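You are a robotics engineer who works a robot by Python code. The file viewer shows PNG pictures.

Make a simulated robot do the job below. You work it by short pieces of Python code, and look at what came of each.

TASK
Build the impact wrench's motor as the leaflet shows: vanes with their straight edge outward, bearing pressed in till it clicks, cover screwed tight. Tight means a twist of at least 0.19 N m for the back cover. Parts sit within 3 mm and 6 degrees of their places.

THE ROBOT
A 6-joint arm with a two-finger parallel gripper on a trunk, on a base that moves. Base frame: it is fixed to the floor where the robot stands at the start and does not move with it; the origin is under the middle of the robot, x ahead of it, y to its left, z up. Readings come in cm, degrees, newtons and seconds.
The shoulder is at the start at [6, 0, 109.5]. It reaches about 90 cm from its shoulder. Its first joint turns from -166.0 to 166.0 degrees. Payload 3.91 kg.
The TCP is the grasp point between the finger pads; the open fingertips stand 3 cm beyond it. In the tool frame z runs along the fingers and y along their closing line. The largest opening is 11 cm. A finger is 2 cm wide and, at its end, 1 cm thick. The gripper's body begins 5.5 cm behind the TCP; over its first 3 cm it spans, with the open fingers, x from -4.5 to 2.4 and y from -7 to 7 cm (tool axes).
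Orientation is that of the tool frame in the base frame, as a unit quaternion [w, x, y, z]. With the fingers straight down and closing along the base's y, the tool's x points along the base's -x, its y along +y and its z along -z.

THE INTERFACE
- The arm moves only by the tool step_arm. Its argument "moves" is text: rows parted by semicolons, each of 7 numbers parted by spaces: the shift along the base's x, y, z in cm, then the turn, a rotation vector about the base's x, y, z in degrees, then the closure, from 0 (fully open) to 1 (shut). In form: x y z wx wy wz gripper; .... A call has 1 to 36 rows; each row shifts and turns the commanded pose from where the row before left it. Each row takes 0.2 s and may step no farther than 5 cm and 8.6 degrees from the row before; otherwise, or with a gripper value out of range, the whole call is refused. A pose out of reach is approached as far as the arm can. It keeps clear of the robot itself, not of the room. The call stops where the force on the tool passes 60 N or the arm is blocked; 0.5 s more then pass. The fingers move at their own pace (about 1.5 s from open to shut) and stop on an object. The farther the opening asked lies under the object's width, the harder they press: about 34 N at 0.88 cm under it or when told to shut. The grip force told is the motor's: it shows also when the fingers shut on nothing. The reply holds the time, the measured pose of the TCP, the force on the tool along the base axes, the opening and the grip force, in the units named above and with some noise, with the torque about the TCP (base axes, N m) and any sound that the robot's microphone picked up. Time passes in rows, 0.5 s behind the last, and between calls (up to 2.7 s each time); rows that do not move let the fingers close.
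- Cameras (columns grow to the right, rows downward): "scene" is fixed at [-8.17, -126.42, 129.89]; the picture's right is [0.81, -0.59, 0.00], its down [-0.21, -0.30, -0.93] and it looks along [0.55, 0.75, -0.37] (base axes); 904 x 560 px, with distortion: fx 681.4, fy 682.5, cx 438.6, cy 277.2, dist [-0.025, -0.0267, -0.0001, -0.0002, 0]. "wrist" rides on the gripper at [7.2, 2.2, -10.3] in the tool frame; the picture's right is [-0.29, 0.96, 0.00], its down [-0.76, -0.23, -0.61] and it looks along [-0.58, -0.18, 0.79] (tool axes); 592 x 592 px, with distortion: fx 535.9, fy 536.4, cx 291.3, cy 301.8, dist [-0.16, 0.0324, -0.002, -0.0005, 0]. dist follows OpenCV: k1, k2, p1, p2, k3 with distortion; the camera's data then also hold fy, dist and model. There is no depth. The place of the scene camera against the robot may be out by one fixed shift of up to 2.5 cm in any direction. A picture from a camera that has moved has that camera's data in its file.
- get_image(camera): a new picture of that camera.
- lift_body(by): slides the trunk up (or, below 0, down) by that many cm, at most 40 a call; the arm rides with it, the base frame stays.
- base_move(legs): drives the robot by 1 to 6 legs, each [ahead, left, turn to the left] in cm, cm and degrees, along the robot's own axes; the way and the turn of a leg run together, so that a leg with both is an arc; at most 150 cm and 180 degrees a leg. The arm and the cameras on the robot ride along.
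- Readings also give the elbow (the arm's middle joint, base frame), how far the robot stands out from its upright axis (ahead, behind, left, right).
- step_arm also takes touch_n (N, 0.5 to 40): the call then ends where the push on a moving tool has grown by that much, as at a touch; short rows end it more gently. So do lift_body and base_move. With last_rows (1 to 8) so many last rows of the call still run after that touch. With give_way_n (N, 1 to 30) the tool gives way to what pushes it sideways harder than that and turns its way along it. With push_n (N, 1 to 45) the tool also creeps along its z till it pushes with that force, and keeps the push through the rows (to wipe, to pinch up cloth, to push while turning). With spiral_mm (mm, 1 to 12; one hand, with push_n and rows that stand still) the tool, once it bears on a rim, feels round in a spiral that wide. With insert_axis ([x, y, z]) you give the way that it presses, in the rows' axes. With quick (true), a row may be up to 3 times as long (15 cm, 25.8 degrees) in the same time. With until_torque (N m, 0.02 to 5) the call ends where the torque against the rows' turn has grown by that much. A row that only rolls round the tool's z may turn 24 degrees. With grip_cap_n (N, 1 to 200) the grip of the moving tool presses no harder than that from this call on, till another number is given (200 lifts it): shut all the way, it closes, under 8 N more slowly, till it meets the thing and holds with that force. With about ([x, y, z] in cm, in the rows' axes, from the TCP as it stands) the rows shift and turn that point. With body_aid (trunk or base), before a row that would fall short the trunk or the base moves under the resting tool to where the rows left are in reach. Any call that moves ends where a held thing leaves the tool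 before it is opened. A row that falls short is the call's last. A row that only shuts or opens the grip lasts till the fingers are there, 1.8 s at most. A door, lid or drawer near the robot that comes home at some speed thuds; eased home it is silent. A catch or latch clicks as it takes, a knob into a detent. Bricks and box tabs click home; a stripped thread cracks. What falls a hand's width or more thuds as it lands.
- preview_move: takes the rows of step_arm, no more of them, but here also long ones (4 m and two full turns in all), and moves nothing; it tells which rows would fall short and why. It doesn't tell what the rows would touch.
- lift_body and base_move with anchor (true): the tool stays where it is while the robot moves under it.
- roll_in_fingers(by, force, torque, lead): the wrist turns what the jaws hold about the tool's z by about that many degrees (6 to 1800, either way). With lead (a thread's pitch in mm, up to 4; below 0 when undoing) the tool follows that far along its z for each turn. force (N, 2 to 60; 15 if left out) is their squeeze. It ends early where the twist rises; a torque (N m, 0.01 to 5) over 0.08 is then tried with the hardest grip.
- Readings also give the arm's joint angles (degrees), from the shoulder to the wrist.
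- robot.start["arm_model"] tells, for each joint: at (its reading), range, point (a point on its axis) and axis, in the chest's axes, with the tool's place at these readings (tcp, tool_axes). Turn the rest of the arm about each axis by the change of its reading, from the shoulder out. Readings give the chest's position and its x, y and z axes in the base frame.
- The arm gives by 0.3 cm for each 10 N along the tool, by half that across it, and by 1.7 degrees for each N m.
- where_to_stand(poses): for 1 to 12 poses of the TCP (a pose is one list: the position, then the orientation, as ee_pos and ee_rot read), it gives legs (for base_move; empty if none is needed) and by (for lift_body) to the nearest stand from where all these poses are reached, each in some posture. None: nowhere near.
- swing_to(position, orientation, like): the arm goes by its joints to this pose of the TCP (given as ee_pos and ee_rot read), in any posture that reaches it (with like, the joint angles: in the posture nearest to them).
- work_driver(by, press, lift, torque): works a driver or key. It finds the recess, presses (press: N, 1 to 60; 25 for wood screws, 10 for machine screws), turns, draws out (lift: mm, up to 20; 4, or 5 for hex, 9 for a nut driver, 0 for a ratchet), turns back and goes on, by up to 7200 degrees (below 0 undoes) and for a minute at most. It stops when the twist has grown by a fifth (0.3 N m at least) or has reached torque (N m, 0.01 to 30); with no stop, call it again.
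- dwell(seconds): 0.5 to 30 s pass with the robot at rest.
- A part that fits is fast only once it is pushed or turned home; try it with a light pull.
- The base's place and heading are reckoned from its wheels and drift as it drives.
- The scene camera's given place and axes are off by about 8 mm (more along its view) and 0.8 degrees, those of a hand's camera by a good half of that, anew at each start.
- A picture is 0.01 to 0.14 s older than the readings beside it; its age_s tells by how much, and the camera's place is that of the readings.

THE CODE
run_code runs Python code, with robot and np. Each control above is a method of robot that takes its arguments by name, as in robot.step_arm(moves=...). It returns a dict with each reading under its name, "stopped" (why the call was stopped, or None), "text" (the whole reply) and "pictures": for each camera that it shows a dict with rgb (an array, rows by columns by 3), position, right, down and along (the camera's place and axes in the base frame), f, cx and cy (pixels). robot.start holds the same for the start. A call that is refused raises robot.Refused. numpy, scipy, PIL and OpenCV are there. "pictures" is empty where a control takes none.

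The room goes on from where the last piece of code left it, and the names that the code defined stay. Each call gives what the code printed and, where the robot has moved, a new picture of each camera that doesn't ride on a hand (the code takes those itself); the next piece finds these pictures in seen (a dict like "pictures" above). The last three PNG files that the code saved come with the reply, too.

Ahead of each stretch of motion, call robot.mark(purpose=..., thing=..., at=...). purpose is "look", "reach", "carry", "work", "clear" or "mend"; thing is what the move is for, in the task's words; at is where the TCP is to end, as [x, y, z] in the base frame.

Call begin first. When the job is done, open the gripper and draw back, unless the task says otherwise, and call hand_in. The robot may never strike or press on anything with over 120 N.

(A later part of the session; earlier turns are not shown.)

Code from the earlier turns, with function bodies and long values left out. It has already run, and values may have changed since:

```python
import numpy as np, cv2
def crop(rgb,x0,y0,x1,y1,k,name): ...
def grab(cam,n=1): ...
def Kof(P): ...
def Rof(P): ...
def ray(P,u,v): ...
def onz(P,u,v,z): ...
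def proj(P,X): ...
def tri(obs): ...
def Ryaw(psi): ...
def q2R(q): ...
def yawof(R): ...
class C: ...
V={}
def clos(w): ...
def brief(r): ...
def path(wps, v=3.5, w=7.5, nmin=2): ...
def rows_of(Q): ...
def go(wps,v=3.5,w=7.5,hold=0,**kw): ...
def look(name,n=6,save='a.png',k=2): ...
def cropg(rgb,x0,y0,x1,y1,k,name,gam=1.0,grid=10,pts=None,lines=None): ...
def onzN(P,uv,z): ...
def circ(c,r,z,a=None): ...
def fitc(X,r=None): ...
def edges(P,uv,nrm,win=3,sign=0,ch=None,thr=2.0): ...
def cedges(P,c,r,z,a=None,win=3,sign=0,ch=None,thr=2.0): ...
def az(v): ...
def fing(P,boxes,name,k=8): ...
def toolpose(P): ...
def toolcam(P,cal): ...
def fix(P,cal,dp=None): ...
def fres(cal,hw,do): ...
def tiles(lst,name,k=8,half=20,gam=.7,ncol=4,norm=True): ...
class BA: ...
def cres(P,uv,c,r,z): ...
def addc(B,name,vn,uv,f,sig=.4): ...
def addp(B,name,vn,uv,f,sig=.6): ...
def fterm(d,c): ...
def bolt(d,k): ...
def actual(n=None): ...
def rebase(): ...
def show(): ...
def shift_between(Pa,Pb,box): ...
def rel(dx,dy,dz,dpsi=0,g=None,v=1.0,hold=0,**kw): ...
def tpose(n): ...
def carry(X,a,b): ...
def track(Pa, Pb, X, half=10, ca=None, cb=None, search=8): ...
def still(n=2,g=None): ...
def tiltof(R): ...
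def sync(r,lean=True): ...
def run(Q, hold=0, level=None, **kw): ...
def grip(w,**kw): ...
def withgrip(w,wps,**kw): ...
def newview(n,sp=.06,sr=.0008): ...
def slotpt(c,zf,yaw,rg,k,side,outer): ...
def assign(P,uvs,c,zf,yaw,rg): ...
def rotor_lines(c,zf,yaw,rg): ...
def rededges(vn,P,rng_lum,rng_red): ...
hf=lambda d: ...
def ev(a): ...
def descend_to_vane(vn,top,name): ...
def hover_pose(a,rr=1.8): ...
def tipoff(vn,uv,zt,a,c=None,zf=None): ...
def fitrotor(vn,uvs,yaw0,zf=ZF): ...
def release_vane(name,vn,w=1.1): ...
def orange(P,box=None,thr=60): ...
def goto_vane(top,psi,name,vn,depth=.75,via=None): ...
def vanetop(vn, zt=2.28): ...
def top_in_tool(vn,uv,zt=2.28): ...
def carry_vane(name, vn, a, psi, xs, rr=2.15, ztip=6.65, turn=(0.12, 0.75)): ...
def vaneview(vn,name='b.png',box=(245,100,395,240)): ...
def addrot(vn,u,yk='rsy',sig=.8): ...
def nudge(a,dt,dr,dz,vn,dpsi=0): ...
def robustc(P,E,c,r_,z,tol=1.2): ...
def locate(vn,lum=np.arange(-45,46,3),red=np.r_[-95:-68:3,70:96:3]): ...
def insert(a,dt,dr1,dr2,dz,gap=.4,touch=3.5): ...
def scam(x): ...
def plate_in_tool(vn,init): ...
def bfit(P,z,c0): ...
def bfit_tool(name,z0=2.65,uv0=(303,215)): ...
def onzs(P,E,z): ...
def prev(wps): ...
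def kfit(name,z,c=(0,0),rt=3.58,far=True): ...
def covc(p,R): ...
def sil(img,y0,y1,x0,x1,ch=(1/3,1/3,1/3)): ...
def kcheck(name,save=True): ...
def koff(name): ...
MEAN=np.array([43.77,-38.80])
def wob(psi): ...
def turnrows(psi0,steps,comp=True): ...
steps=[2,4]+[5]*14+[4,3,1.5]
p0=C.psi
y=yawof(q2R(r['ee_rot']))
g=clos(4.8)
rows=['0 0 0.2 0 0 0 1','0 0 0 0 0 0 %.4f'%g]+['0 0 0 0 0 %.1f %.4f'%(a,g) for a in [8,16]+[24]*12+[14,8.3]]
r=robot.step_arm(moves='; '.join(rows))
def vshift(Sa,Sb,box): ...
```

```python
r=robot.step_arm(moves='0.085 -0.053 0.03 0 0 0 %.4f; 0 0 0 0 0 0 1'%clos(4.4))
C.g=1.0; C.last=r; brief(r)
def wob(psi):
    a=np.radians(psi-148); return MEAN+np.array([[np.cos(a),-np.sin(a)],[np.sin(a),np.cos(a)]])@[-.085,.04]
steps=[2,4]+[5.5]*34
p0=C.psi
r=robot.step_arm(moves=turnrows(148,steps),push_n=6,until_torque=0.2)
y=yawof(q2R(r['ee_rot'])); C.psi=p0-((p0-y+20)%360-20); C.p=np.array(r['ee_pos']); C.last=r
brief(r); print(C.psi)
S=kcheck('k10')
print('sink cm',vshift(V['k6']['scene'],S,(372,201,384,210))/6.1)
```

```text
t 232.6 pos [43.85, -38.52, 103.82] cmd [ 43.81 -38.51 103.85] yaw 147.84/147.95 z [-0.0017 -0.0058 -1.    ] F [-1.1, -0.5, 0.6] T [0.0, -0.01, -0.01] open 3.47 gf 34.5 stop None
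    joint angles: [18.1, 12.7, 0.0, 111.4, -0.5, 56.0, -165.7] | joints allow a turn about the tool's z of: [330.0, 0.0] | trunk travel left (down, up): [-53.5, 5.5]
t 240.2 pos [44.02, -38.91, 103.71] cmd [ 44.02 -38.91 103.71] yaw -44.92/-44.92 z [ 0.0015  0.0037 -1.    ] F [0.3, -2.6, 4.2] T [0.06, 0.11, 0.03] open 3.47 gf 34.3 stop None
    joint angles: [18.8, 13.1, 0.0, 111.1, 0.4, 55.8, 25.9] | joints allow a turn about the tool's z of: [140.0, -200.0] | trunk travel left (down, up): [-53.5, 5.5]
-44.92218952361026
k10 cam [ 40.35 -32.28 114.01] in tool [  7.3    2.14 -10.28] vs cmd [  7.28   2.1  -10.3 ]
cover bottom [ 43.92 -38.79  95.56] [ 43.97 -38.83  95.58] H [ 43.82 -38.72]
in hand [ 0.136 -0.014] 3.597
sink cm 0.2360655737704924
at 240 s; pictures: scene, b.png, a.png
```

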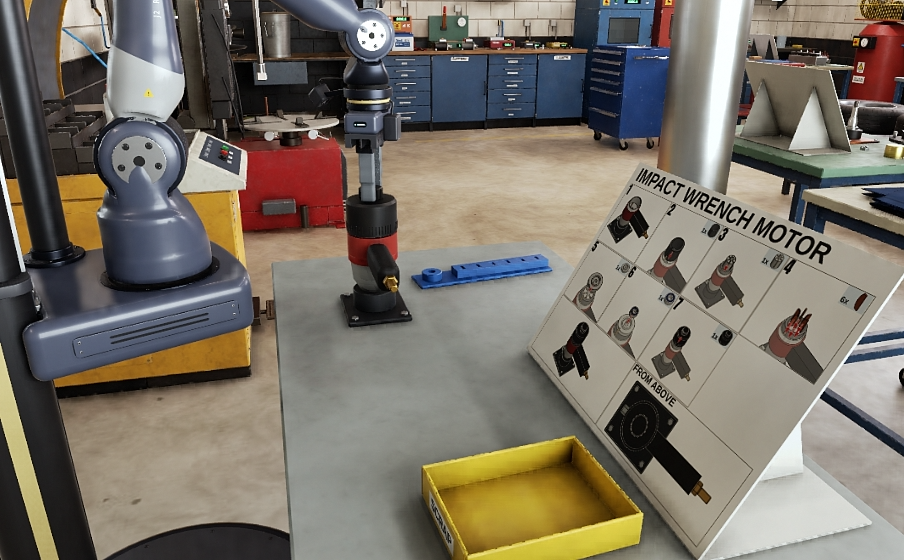

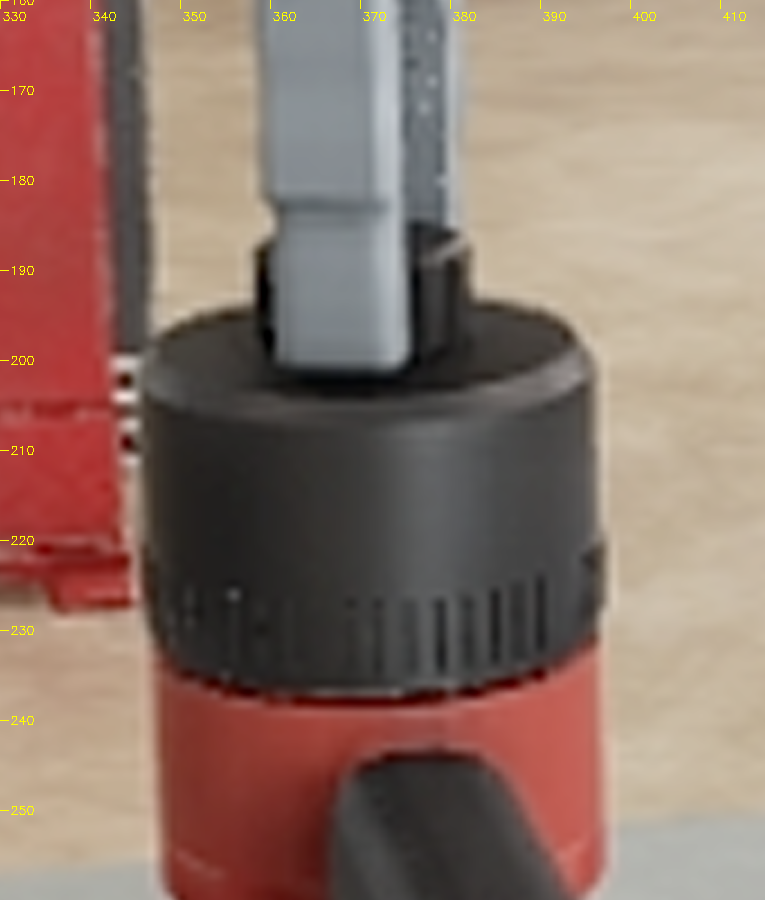

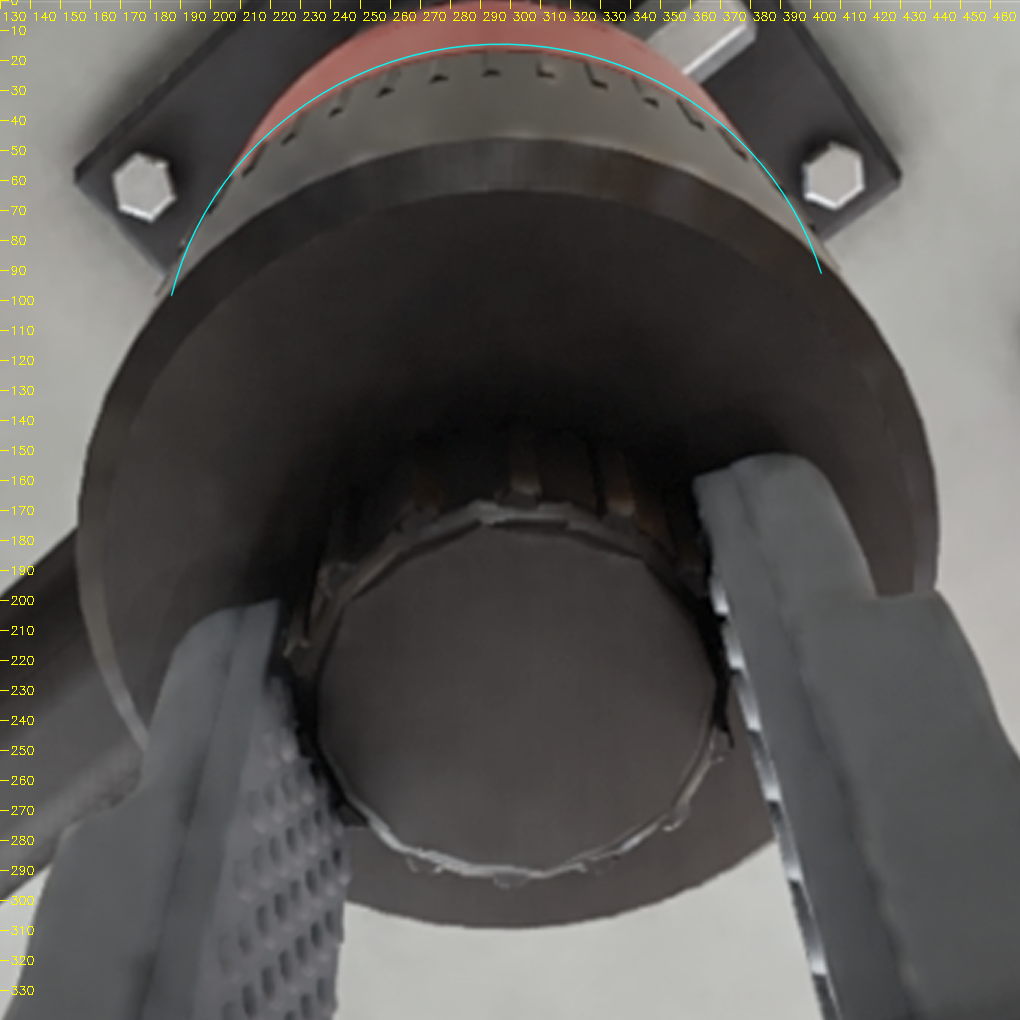

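```python
steps=[2,4]+[5]*25+[4,3,1.5]
p0=C.psi
r=robot.step_arm(moves=turnrows(-45,steps),push_n=6,until_torque=0.2)
y=yawof(q2R(r['ee_rot'])); C.psi=p0-((p0-y+20)%360-20); C.p=np.array(r['ee_pos']); C.last=r
brief(r); print(C.psi)
S=kcheck('k11')
print('sink cm',vshift(V['k6']['scene'],S,(372,201,384,210))/6.1)
```

```text
t 246.5 pos [43.82, -38.65, 103.73] cmd [ 43.82 -38.65 103.73] yaw 175.53/-184.47 z [-2.e-04 -6.e-03 -1.e+00] F [-3.1, -3.3, 5.0] T [0.06, 0.01, 0.04] open 3.47 gf 34.4 stop None
    joint angles: [18.3, 12.8, 0.0, 111.6, -0.4, 55.5, 166.4] | joints allow a turn about the tool's z of: [0.0, -340.0] | trunk travel left (down, up): [-53.5, 5.5]
-184.47123357279708
k11 cam [ 50.73 -41.36 114.  ] in tool [  7.1    2.22 -10.26] vs cmd [  7.1    2.16 -10.27]
cover bottom [ 43.75 -38.75  95.56] [ 43.9 -38.7  95.6] H [ 43.82 -38.72]
in hand [ 0.143 -0.007] 3.587
sink cm 0.3049180327868859
at 246 s; pictures: scene, b.png, a.png
```

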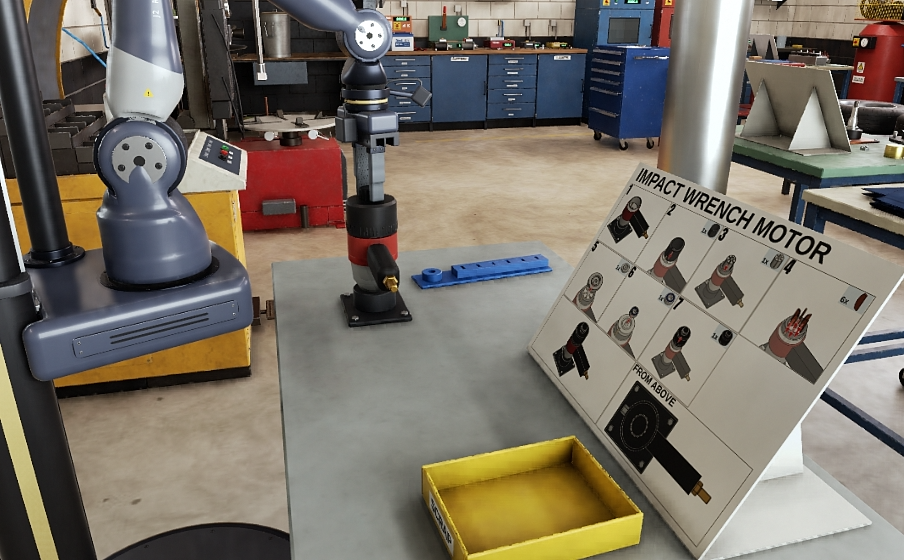

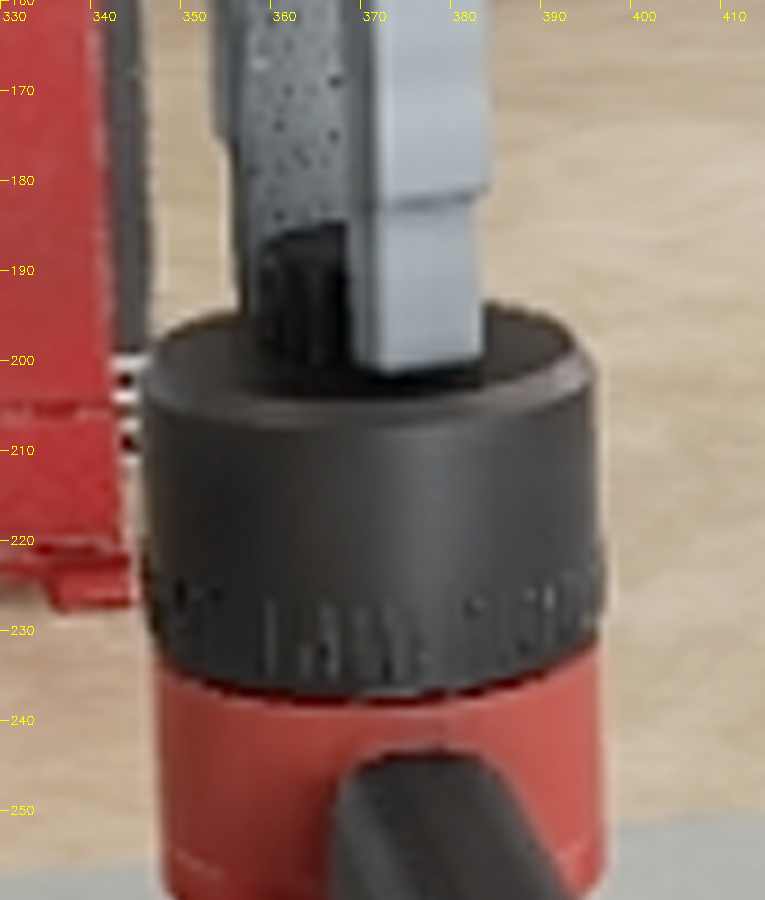

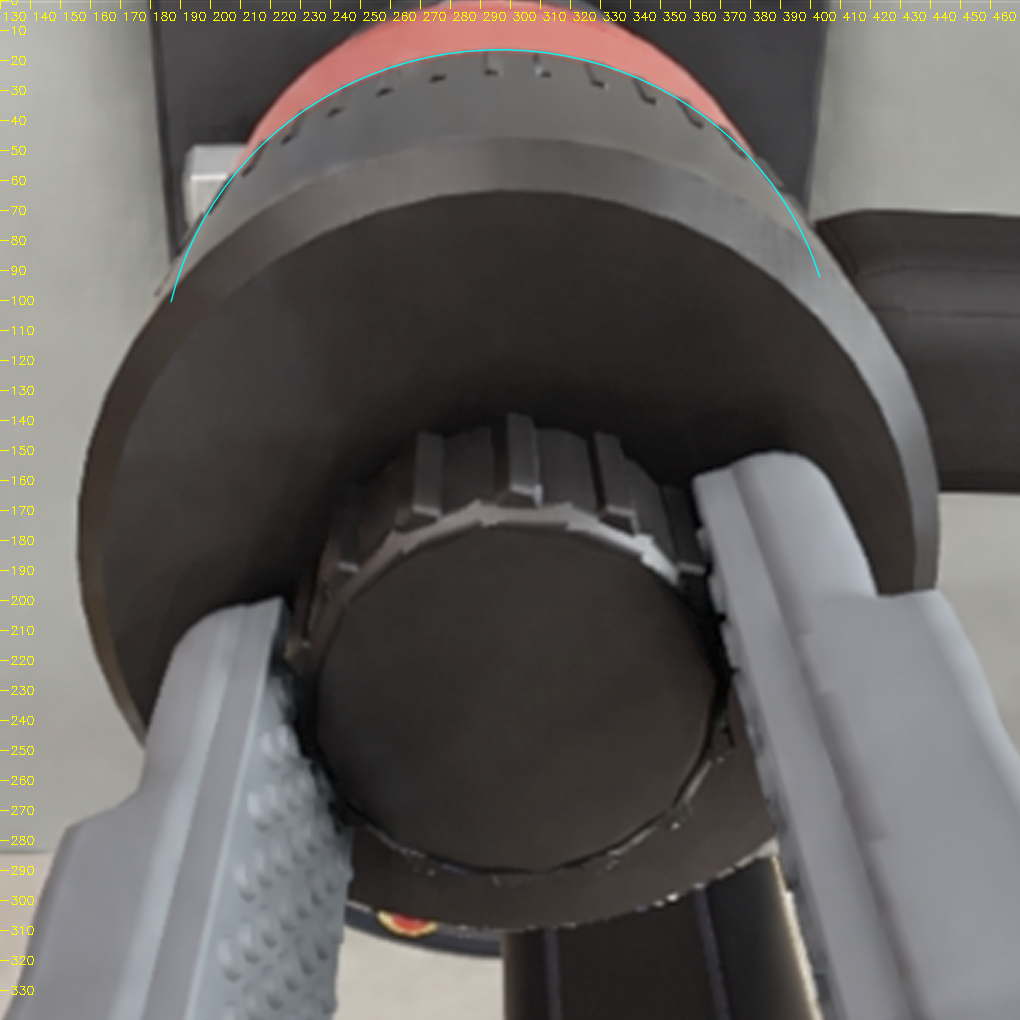

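```python
g=clos(4.8)
rows=['0 0 0.2 0 0 0 1','0 0 0 0 0 0 %.4f'%g]+['0 0 0 0 0 %.1f %.4f'%(a,g) for a in [8,16]+[24]*12+[14,8.0]]
r=robot.step_arm(moves='; '.join(rows))
C.psi=yawof(q2R(r['ee_rot'])); C.p=np.array(r['ee_pos']); C.last=r; C.g=g
brief(r)
S=kcheck('k12')
print('sink cm',vshift(V['k6']['scene'],S,(372,201,384,210))/6.1)
```

```text
t 251.2 pos [43.92, -38.58, 103.55] cmd [ 43.92 -38.58 103.55] yaw 149.26/149.26 z [ 0.0028 -0.0049 -1.    ] F [0.2, -0.1, -0.1] T [0.01, 0.03, 0.03] open 4.78 gf 0.0 stop None
    joint angles: [18.4, 12.9, 0.0, 111.7, -0.3, 55.1, -167.4] | joints allow a turn about the tool's z of: [340.0, 0.0] | trunk travel left (down, up): [-53.5, 5.5]
k12 cam [ 48.77 -44.25 113.86] in tool [  7.12   2.42 -10.27] vs cmd [  7.07   2.39 -10.31]
cover bottom [ 43.78 -38.8   95.4 ] [ 44.01 -38.66  95.42] H [ 43.82 -38.72]
in hand [-0.001 -0.074] 3.641
sink cm 0.39344262295082033
at 251 s; pictures: scene, b.png, a.png
```

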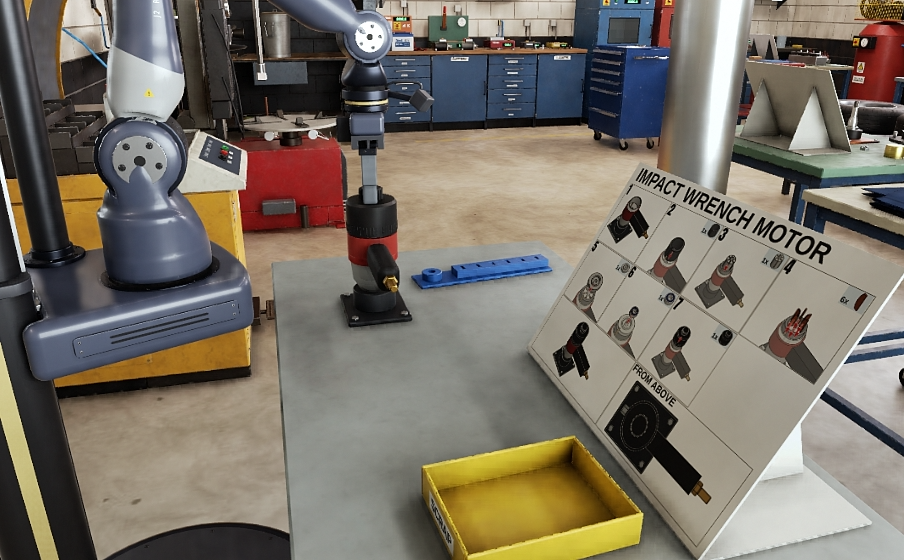

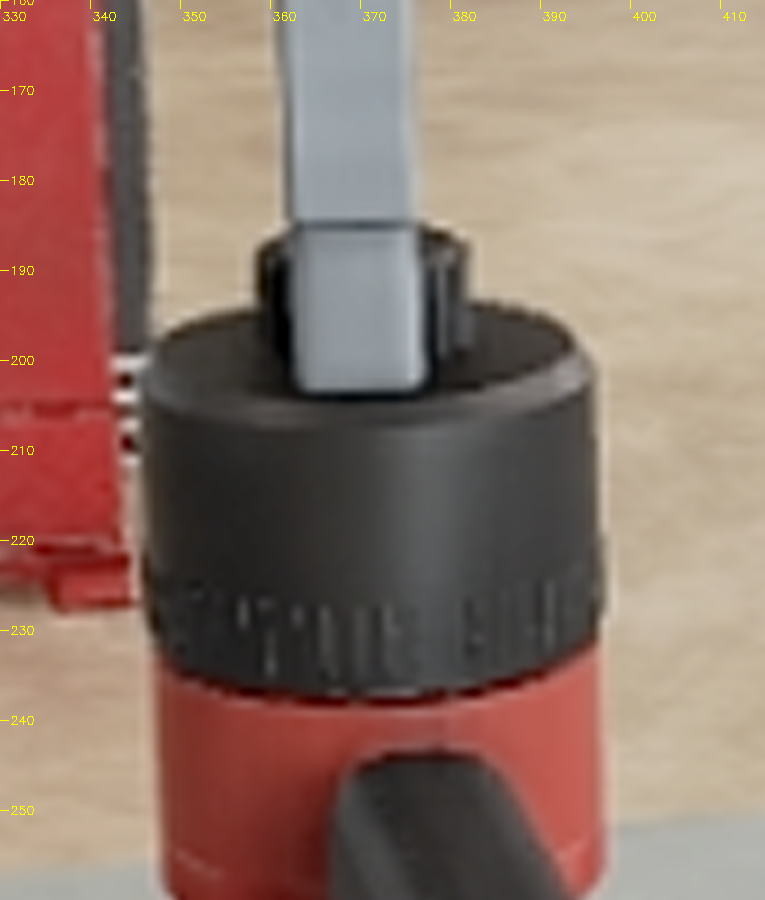

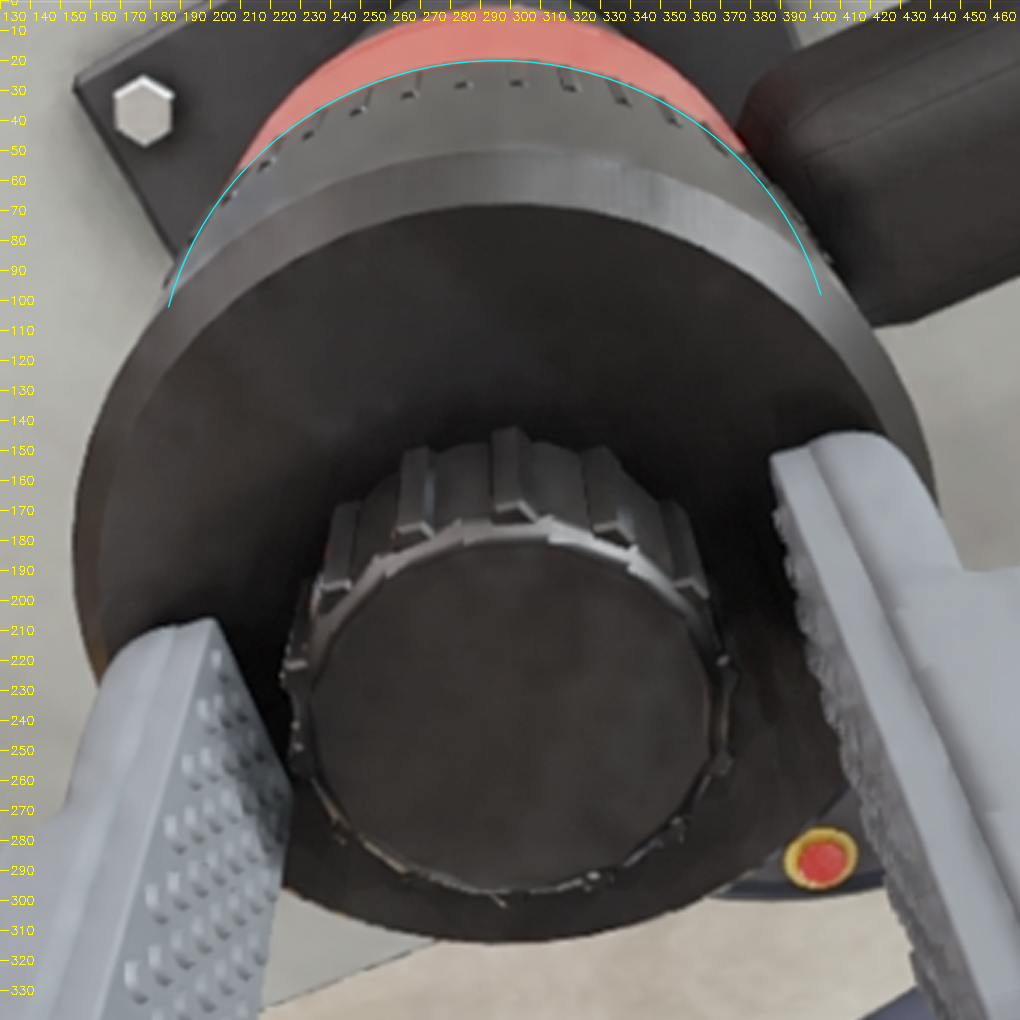

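```python
r=robot.step_arm(moves='0 0 0.2 0 0 0 %.4f; 0 0 0 0 0 0 1'%clos(4.4))
C.g=1.0; C.last=r; brief(r)
steps=[2,4]+[5.5]*34
p0=C.psi
r=robot.step_arm(moves=turnrows(149,steps),push_n=6,until_torque=0.2)
y=yawof(q2R(r['ee_rot'])); C.psi=p0-((p0-y+20)%360-20); C.p=np.array(r['ee_pos']); C.last=r
brief(r); print(C.psi)
S=kcheck('k13')
print('sink cm',vshift(V['k6']['scene'],S,(378,202,388,210))/6.1)
```

```text
t 251.9 pos [43.88, -38.57, 103.63] cmd [ 43.92 -38.58 103.55] yaw 149.15/149.26 z [ 0.0014 -0.0025 -1.    ] F [1.2, 2.5, 0.1] T [0.03, -0.06, 0.02] open 3.44 gf 33.8 stop None
    joint angles: [18.5, 12.8, 0.0, 111.6, -0.2, 55.4, -167.5] | joints allow a turn about the tool's z of: [340.0, 0.0] | trunk travel left (down, up): [-53.5, 5.5]
t 259.6 pos [44.04, -38.74, 103.67] cmd [ 44.04 -38.74 103.67] yaw -43.69/-43.69 z [-4.0e-04  4.5e-03 -1.0e+00] F [0.5, 1.5, 4.8] T [0.06, 0.07, 0.04] open 3.47 gf 33.8 stop None
    joint angles: [18.8, 13.4, 0.0, 111.2, 0.3, 55.5, 24.7] | joints allow a turn about the tool's z of: [140.0, -190.0] | trunk travel left (down, up): [-53.5, 5.5]
-43.687669268808946
k13 cam [ 40.11 -32.28 113.92] in tool [  7.34   1.99 -10.22] vs cmd [  7.3    1.96 -10.25]
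cover bottom [ 43.76 -38.74  95.47] [ 43.98 -38.65  95.54] H [ 43.82 -38.72]
in hand [ 0.056 -0.018] 3.612
sink cm 0.38688524590164014
at 260 s; pictures: scene, b.png, a.png
```

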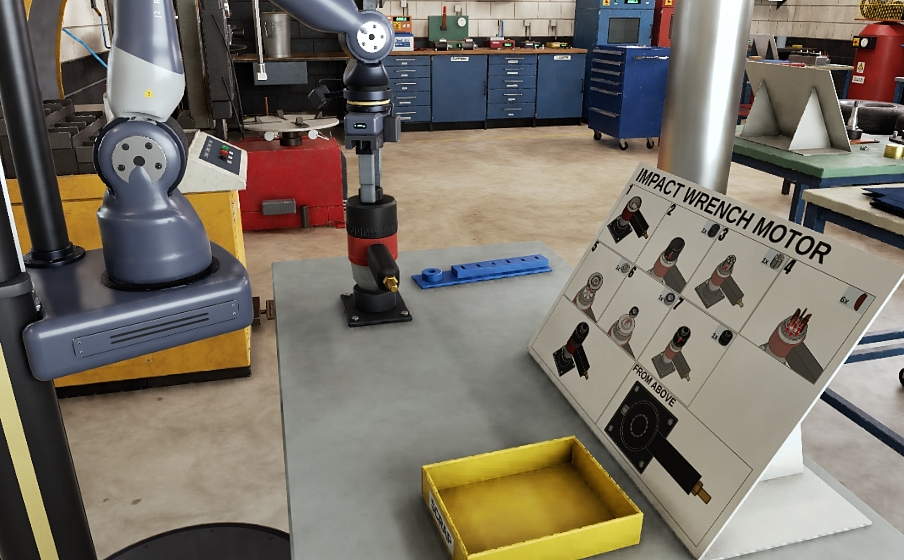

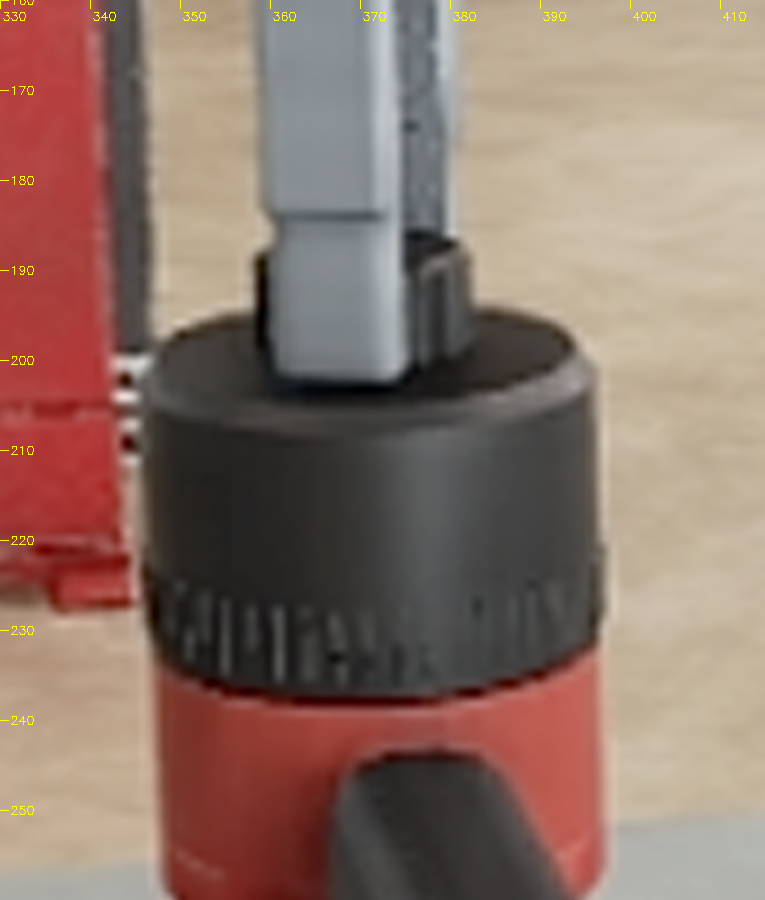

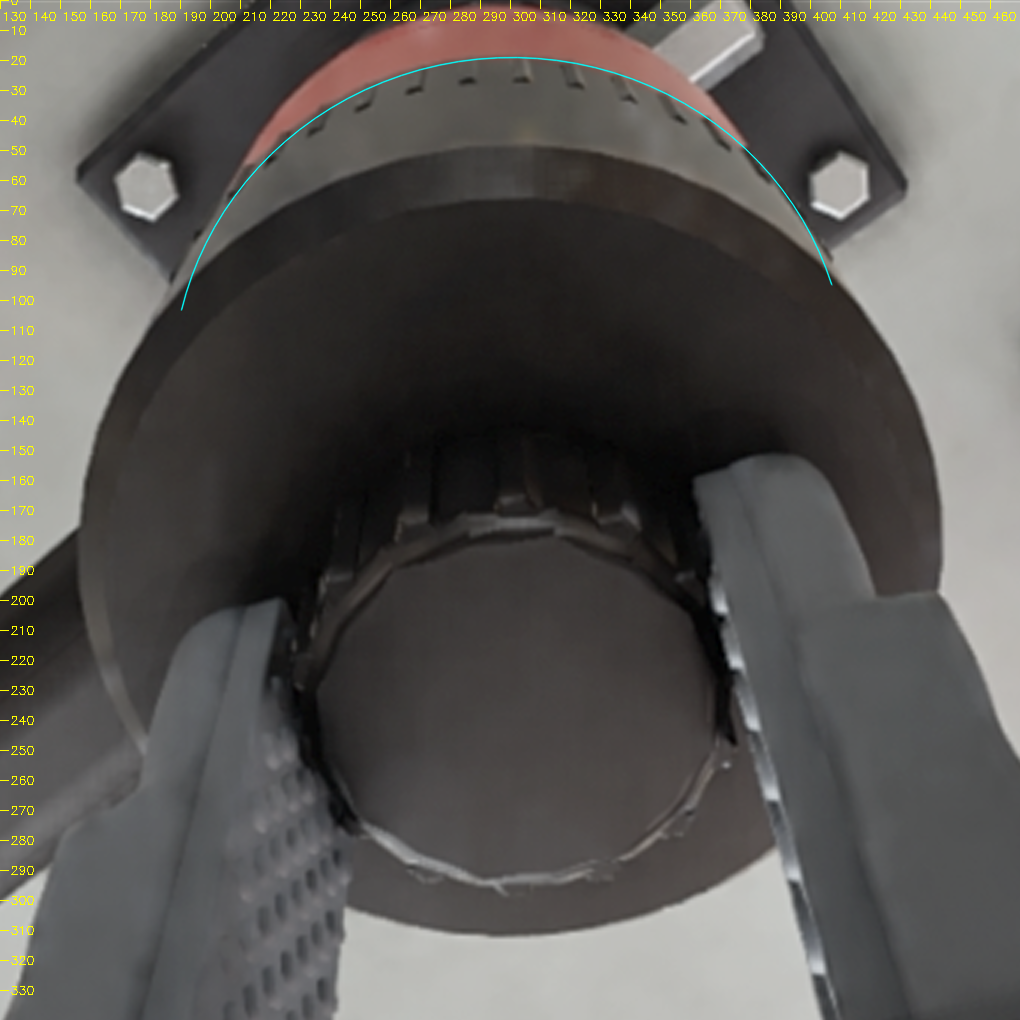

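```python
steps=[2,3.5]+[4.5]*29+[3.5,2.5,1.5]
p0=C.psi
r=robot.step_arm(moves=turnrows(-44,steps),push_n=6,until_torque=0.2)
y=yawof(q2R(r['ee_rot'])); C.psi=p0-((p0-y+20)%360-20); C.p=np.array(r['ee_pos']); C.last=r
brief(r); print(C.psi)
S=kcheck('k14')
print('sink cm',vshift(V['k6']['scene'],S,(378,202,388,210))/6.1)
```

```text
t 266.8 pos [43.84, -38.68, 103.47] cmd [ 43.84 -38.68 103.47] yaw 172.89/-187.11 z [ 0.0019 -0.0021 -1.    ] F [1.1, 2.3, 6.3] T [0.0, 0.04, 0.04] open 3.47 gf 33.8 stop None
    joint angles: [18.6, 13.0, 0.0, 111.7, -0.1, 55.0, 168.7] | joints allow a turn about the tool's z of: [0.0, -340.0] | trunk travel left (down, up): [-53.5, 5.5]
-187.10966361100276
k14 cam [ 50.64 -41.74 113.8 ] in tool [  7.15   2.21 -10.31] vs cmd [  7.13   2.19 -10.33]
cover bottom [ 43.88 -38.71  95.34] [ 43.94 -38.7   95.34] H [ 43.82 -38.72]
in hand [-0.071 -0.075] 3.734
sink cm 0.406557377049181
at 267 s; pictures: scene, b.png, a.png
```

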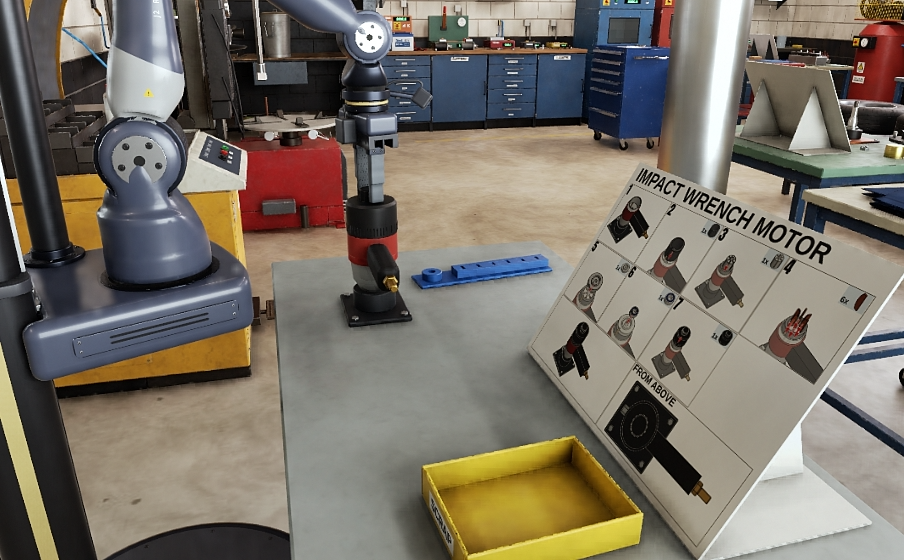

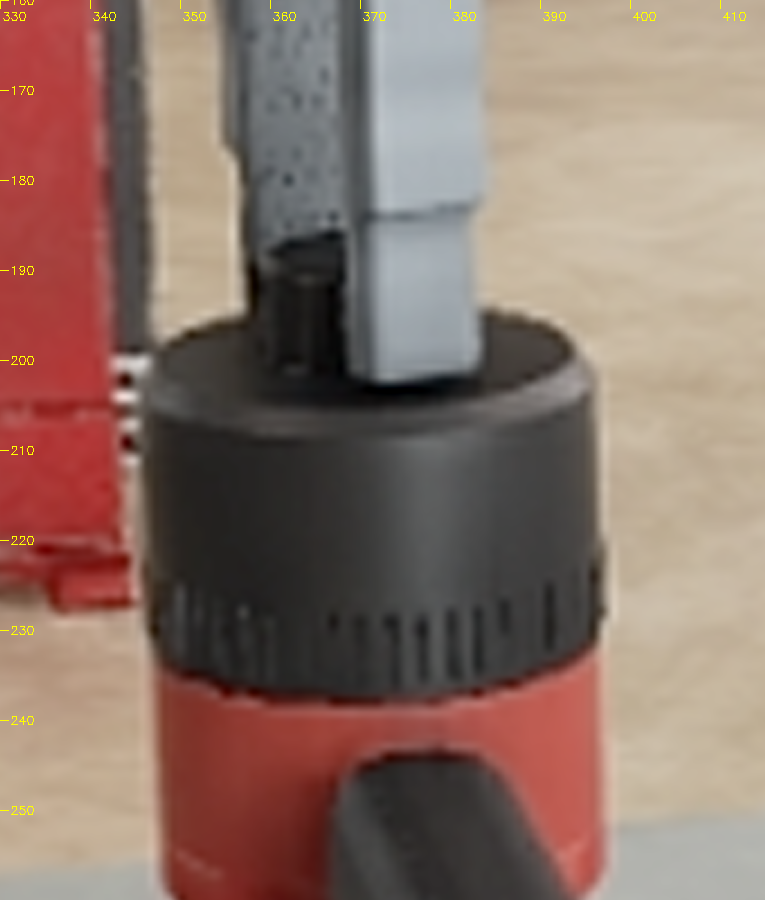

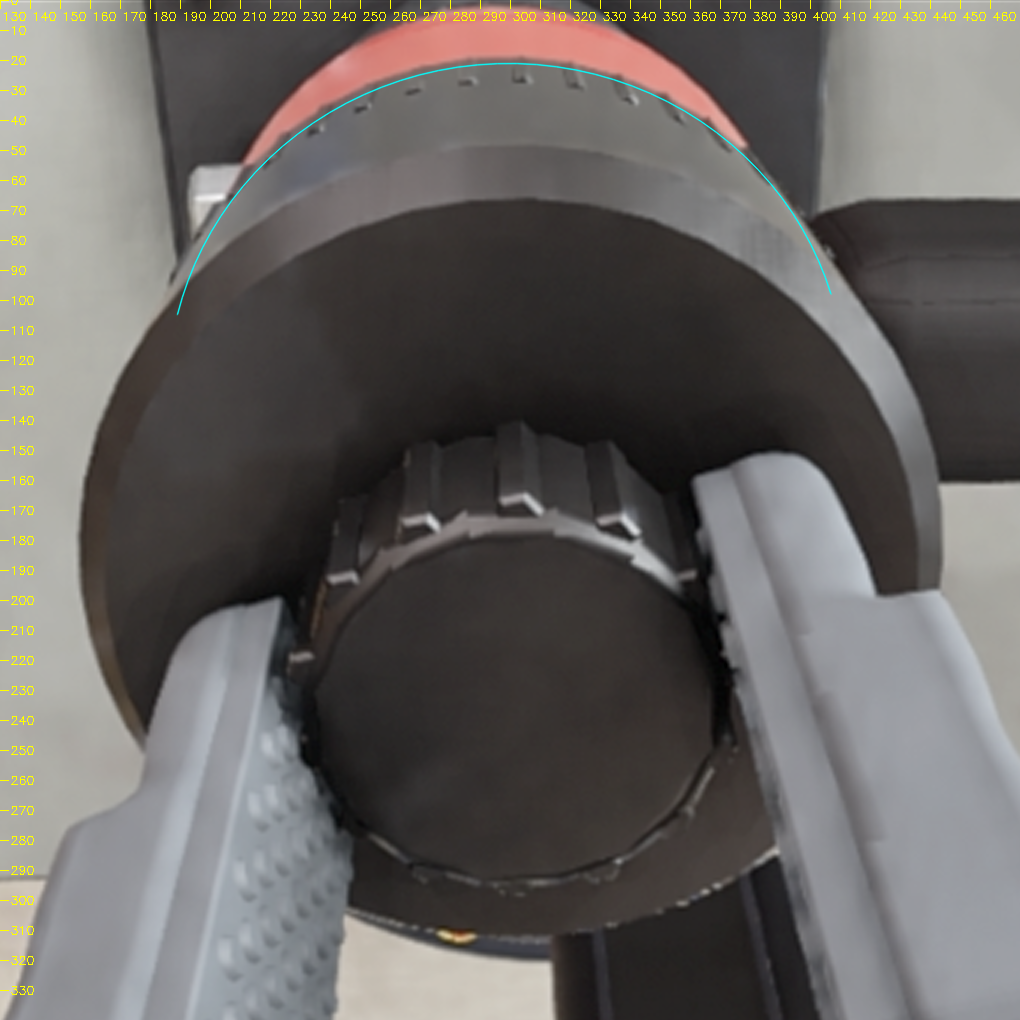

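```python
for n in ('k5','k6','k8','k10','k11','k13','k14'):
    a=V[n]['scene']['rgb'][233:242,366:376].astype(float).mean(1); print(n,'R',a[:,0].round(0),'R-G',(a[:,0]-a[:,1]).round(0))
print(vshift(V['k13']['scene'],V['k14']['scene'],(360,205,388,212))/6.1, vshift(V['k11']['scene'],V['k14']['scene'],(360,204,388,212))/6.1)
```

```text
k5 R [ 79.  51.  64.  87. 108.  44. 124. 130. 128.] R-G [ 2.  2.  2.  5. 17. 43. 73. 87. 89.]
k6 R [ 28.  27.  31.  54.  44.  44. 123. 129. 127.] R-G [ 0.  1.  2.  4. 17. 43. 73. 86. 88.]
k8 R [ 23.  21.  24.  38.  68.  43. 126. 131. 126.] R-G [ 1.  0.  1.  3. 16. 42. 73. 87. 88.]
k10 R [ 30.  28.  28.  28.  59.  42. 124. 130. 125.] R-G [ 1.  1.  1.  3. 15. 42. 72. 86. 87.]
k11 R [ 31.  31.  27.  26.  45.  45. 122. 128. 125.] R-G [ 1.  1.  0.  2. 14. 41. 71. 86. 87.]
k13 R [ 21.  24.  26.  26.  33.  31. 124. 132. 129.] R-G [ 0.  0.  0.  1. 10. 31. 69. 87. 89.]
k14 R [ 26.  26.  24.  25.  31.  53. 126. 129. 126.] R-G [ 1.  0.  0.  2. 10. 36. 68. 85. 87.]
0.06229508196721354 0.12786885245901689
at 267 s; pictures: none, as the robot has not moved
```

```python
g=clos(4.8)
rows=['0 0 0.33 0 0 0 1','0 0 0 0 0 0 %.4f'%g]
ps=-187; sts=[8,16]+[24]*7+[13.7]
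rows+=['0 0 0 0 0 %.1f %.4f'%(a,g) for a in sts]
dxy=wob(-187+sum(sts))-wob(-187); print(dxy)
rows+=['%.3f %.3f 0 0 0 0 %.4f'%(*dxy,clos(4.5))]
r=robot.step_arm(moves='; '.join(rows))
C.psi=yawof(q2R(r['ee_rot'])); C.p=np.array(r['ee_pos']); C.last=r; C.g=clos(4.5)
brief(r)
S=kcheck('k15')
```

```text
[0.17873187 0.04011142]
t 270.0 pos [44.02, -38.73, 103.69] cmd [ 44.02 -38.73 103.69] yaw 18.76/18.76 z [-0.0029  0.0056 -1.    ] F [-0.2, -0.8, 1.3] T [0.0, -0.01, 0.0] open 4.45 gf 0.0 stop None
    joint angles: [18.6, 13.2, 0.0, 111.2, 0.2, 55.8, -37.3] | joints allow a turn about the tool's z of: [210.0, -130.0] | trunk travel left (down, up): [-53.5, 5.5]
k15 cam [ 36.27 -39.01 113.87] in tool [  7.44   2.29 -10.16] vs cmd [  7.43   2.23 -10.18]
cover bottom [ 43.67 -38.72  95.41] [ 43.92 -38.71  95.56] H [ 43.82 -38.72]
in hand [ 0.016 -0.031] 3.575
at 270 s; pictures: scene, b.png, a.png
```

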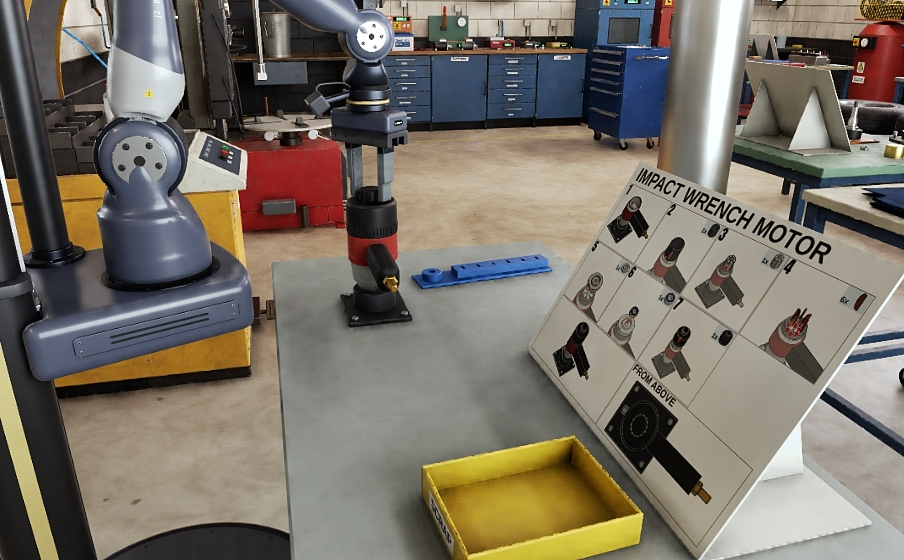

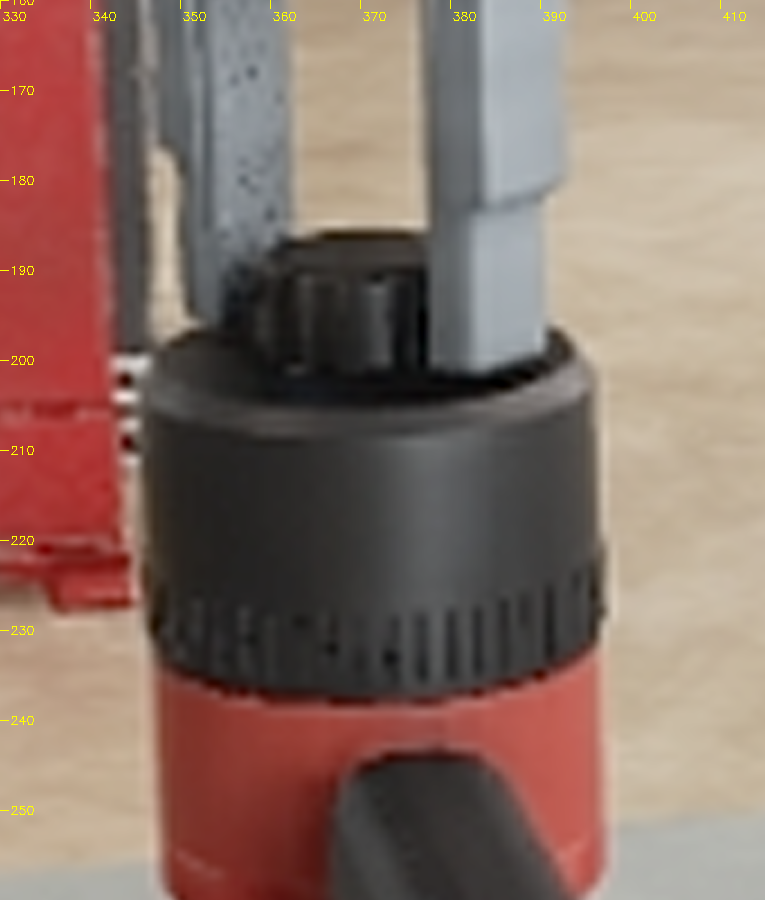

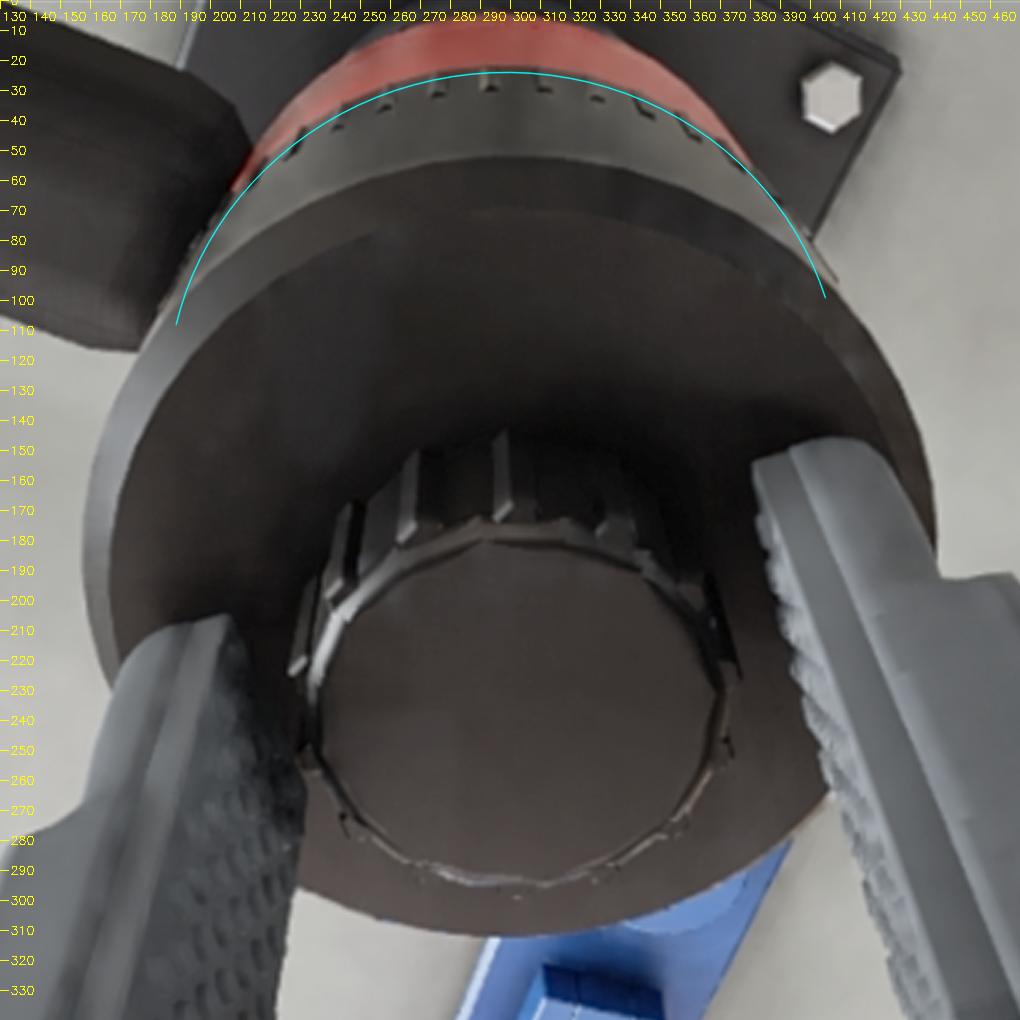

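```python
r=robot.step_arm(moves='0 0 0 0 0 0 1')
C.g=1.0; C.last=r; brief(r)
steps=[2,3]+[4]*34
p0=C.psi
r=robot.step_arm(moves=turnrows(18.7,steps),push_n=6,until_torque=0.22)
y=yawof(q2R(r['ee_rot'])); C.psi=p0-((p0-y+20)%360-20); C.p=np.array(r['ee_pos']); C.last=r
brief(r); print(C.psi)
S=kcheck('k16')
print(vshift(V['k14']['scene'],S,(360,205,388,212))/6.1)
```

```text
t 270.8 pos [44.06, -38.74, 103.67] cmd [ 44.02 -38.73 103.69] yaw 18.64/18.76 z [-0.0029  0.0056 -1.    ] F [-1.1, -1.0, 0.6] T [0.01, -0.02, -0.04] open 3.48 gf 34.3 stop None
    mean force: [-0.14, -0.43, 0.34] | joint angles: [18.6, 13.3, 0.0, 111.2, 0.2, 55.8, -37.2] | joints allow a turn about the tool's z of: [210.0, -130.0] | trunk travel left (down, up): [-53.5, 5.5]
t 275.1 pos [44.04, -38.77, 103.64] cmd [ 44.04 -38.77 103.64] yaw -47.03/-47.03 z [-2.0e-04  4.5e-03 -1.0e+00] F [-0.6, -1.0, 0.5] T [-0.05, 0.03, -0.2] open 3.48 gf 34.0 stop stopped in row 18: the torque grew by the amount asked; the commanded pose is now the measured one
    joint angles: [18.7, 13.2, 0.0, 111.4, 0.3, 55.4, 28.2] | joints allow a turn about the tool's z of: [140.0, -200.0] | trunk travel left (down, up): [-53.5, 5.5] | stopped in row 18: the torque grew by the amount asked; the commanded pose is now the measured one
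-47.0288314036884
k16 cam [ 40.42 -32.05 113.85] in tool [  7.42   1.96 -10.18] vs cmd [  7.38   1.93 -10.21]
cover bottom [ 43.73 -38.67  95.39] [ 43.98 -38.68  95.51] H [ 43.82 -38.72]
in hand [ 0.033 -0.005] 3.584
0.04262295081967254
at 275 s; pictures: scene, b.png, a.png
```

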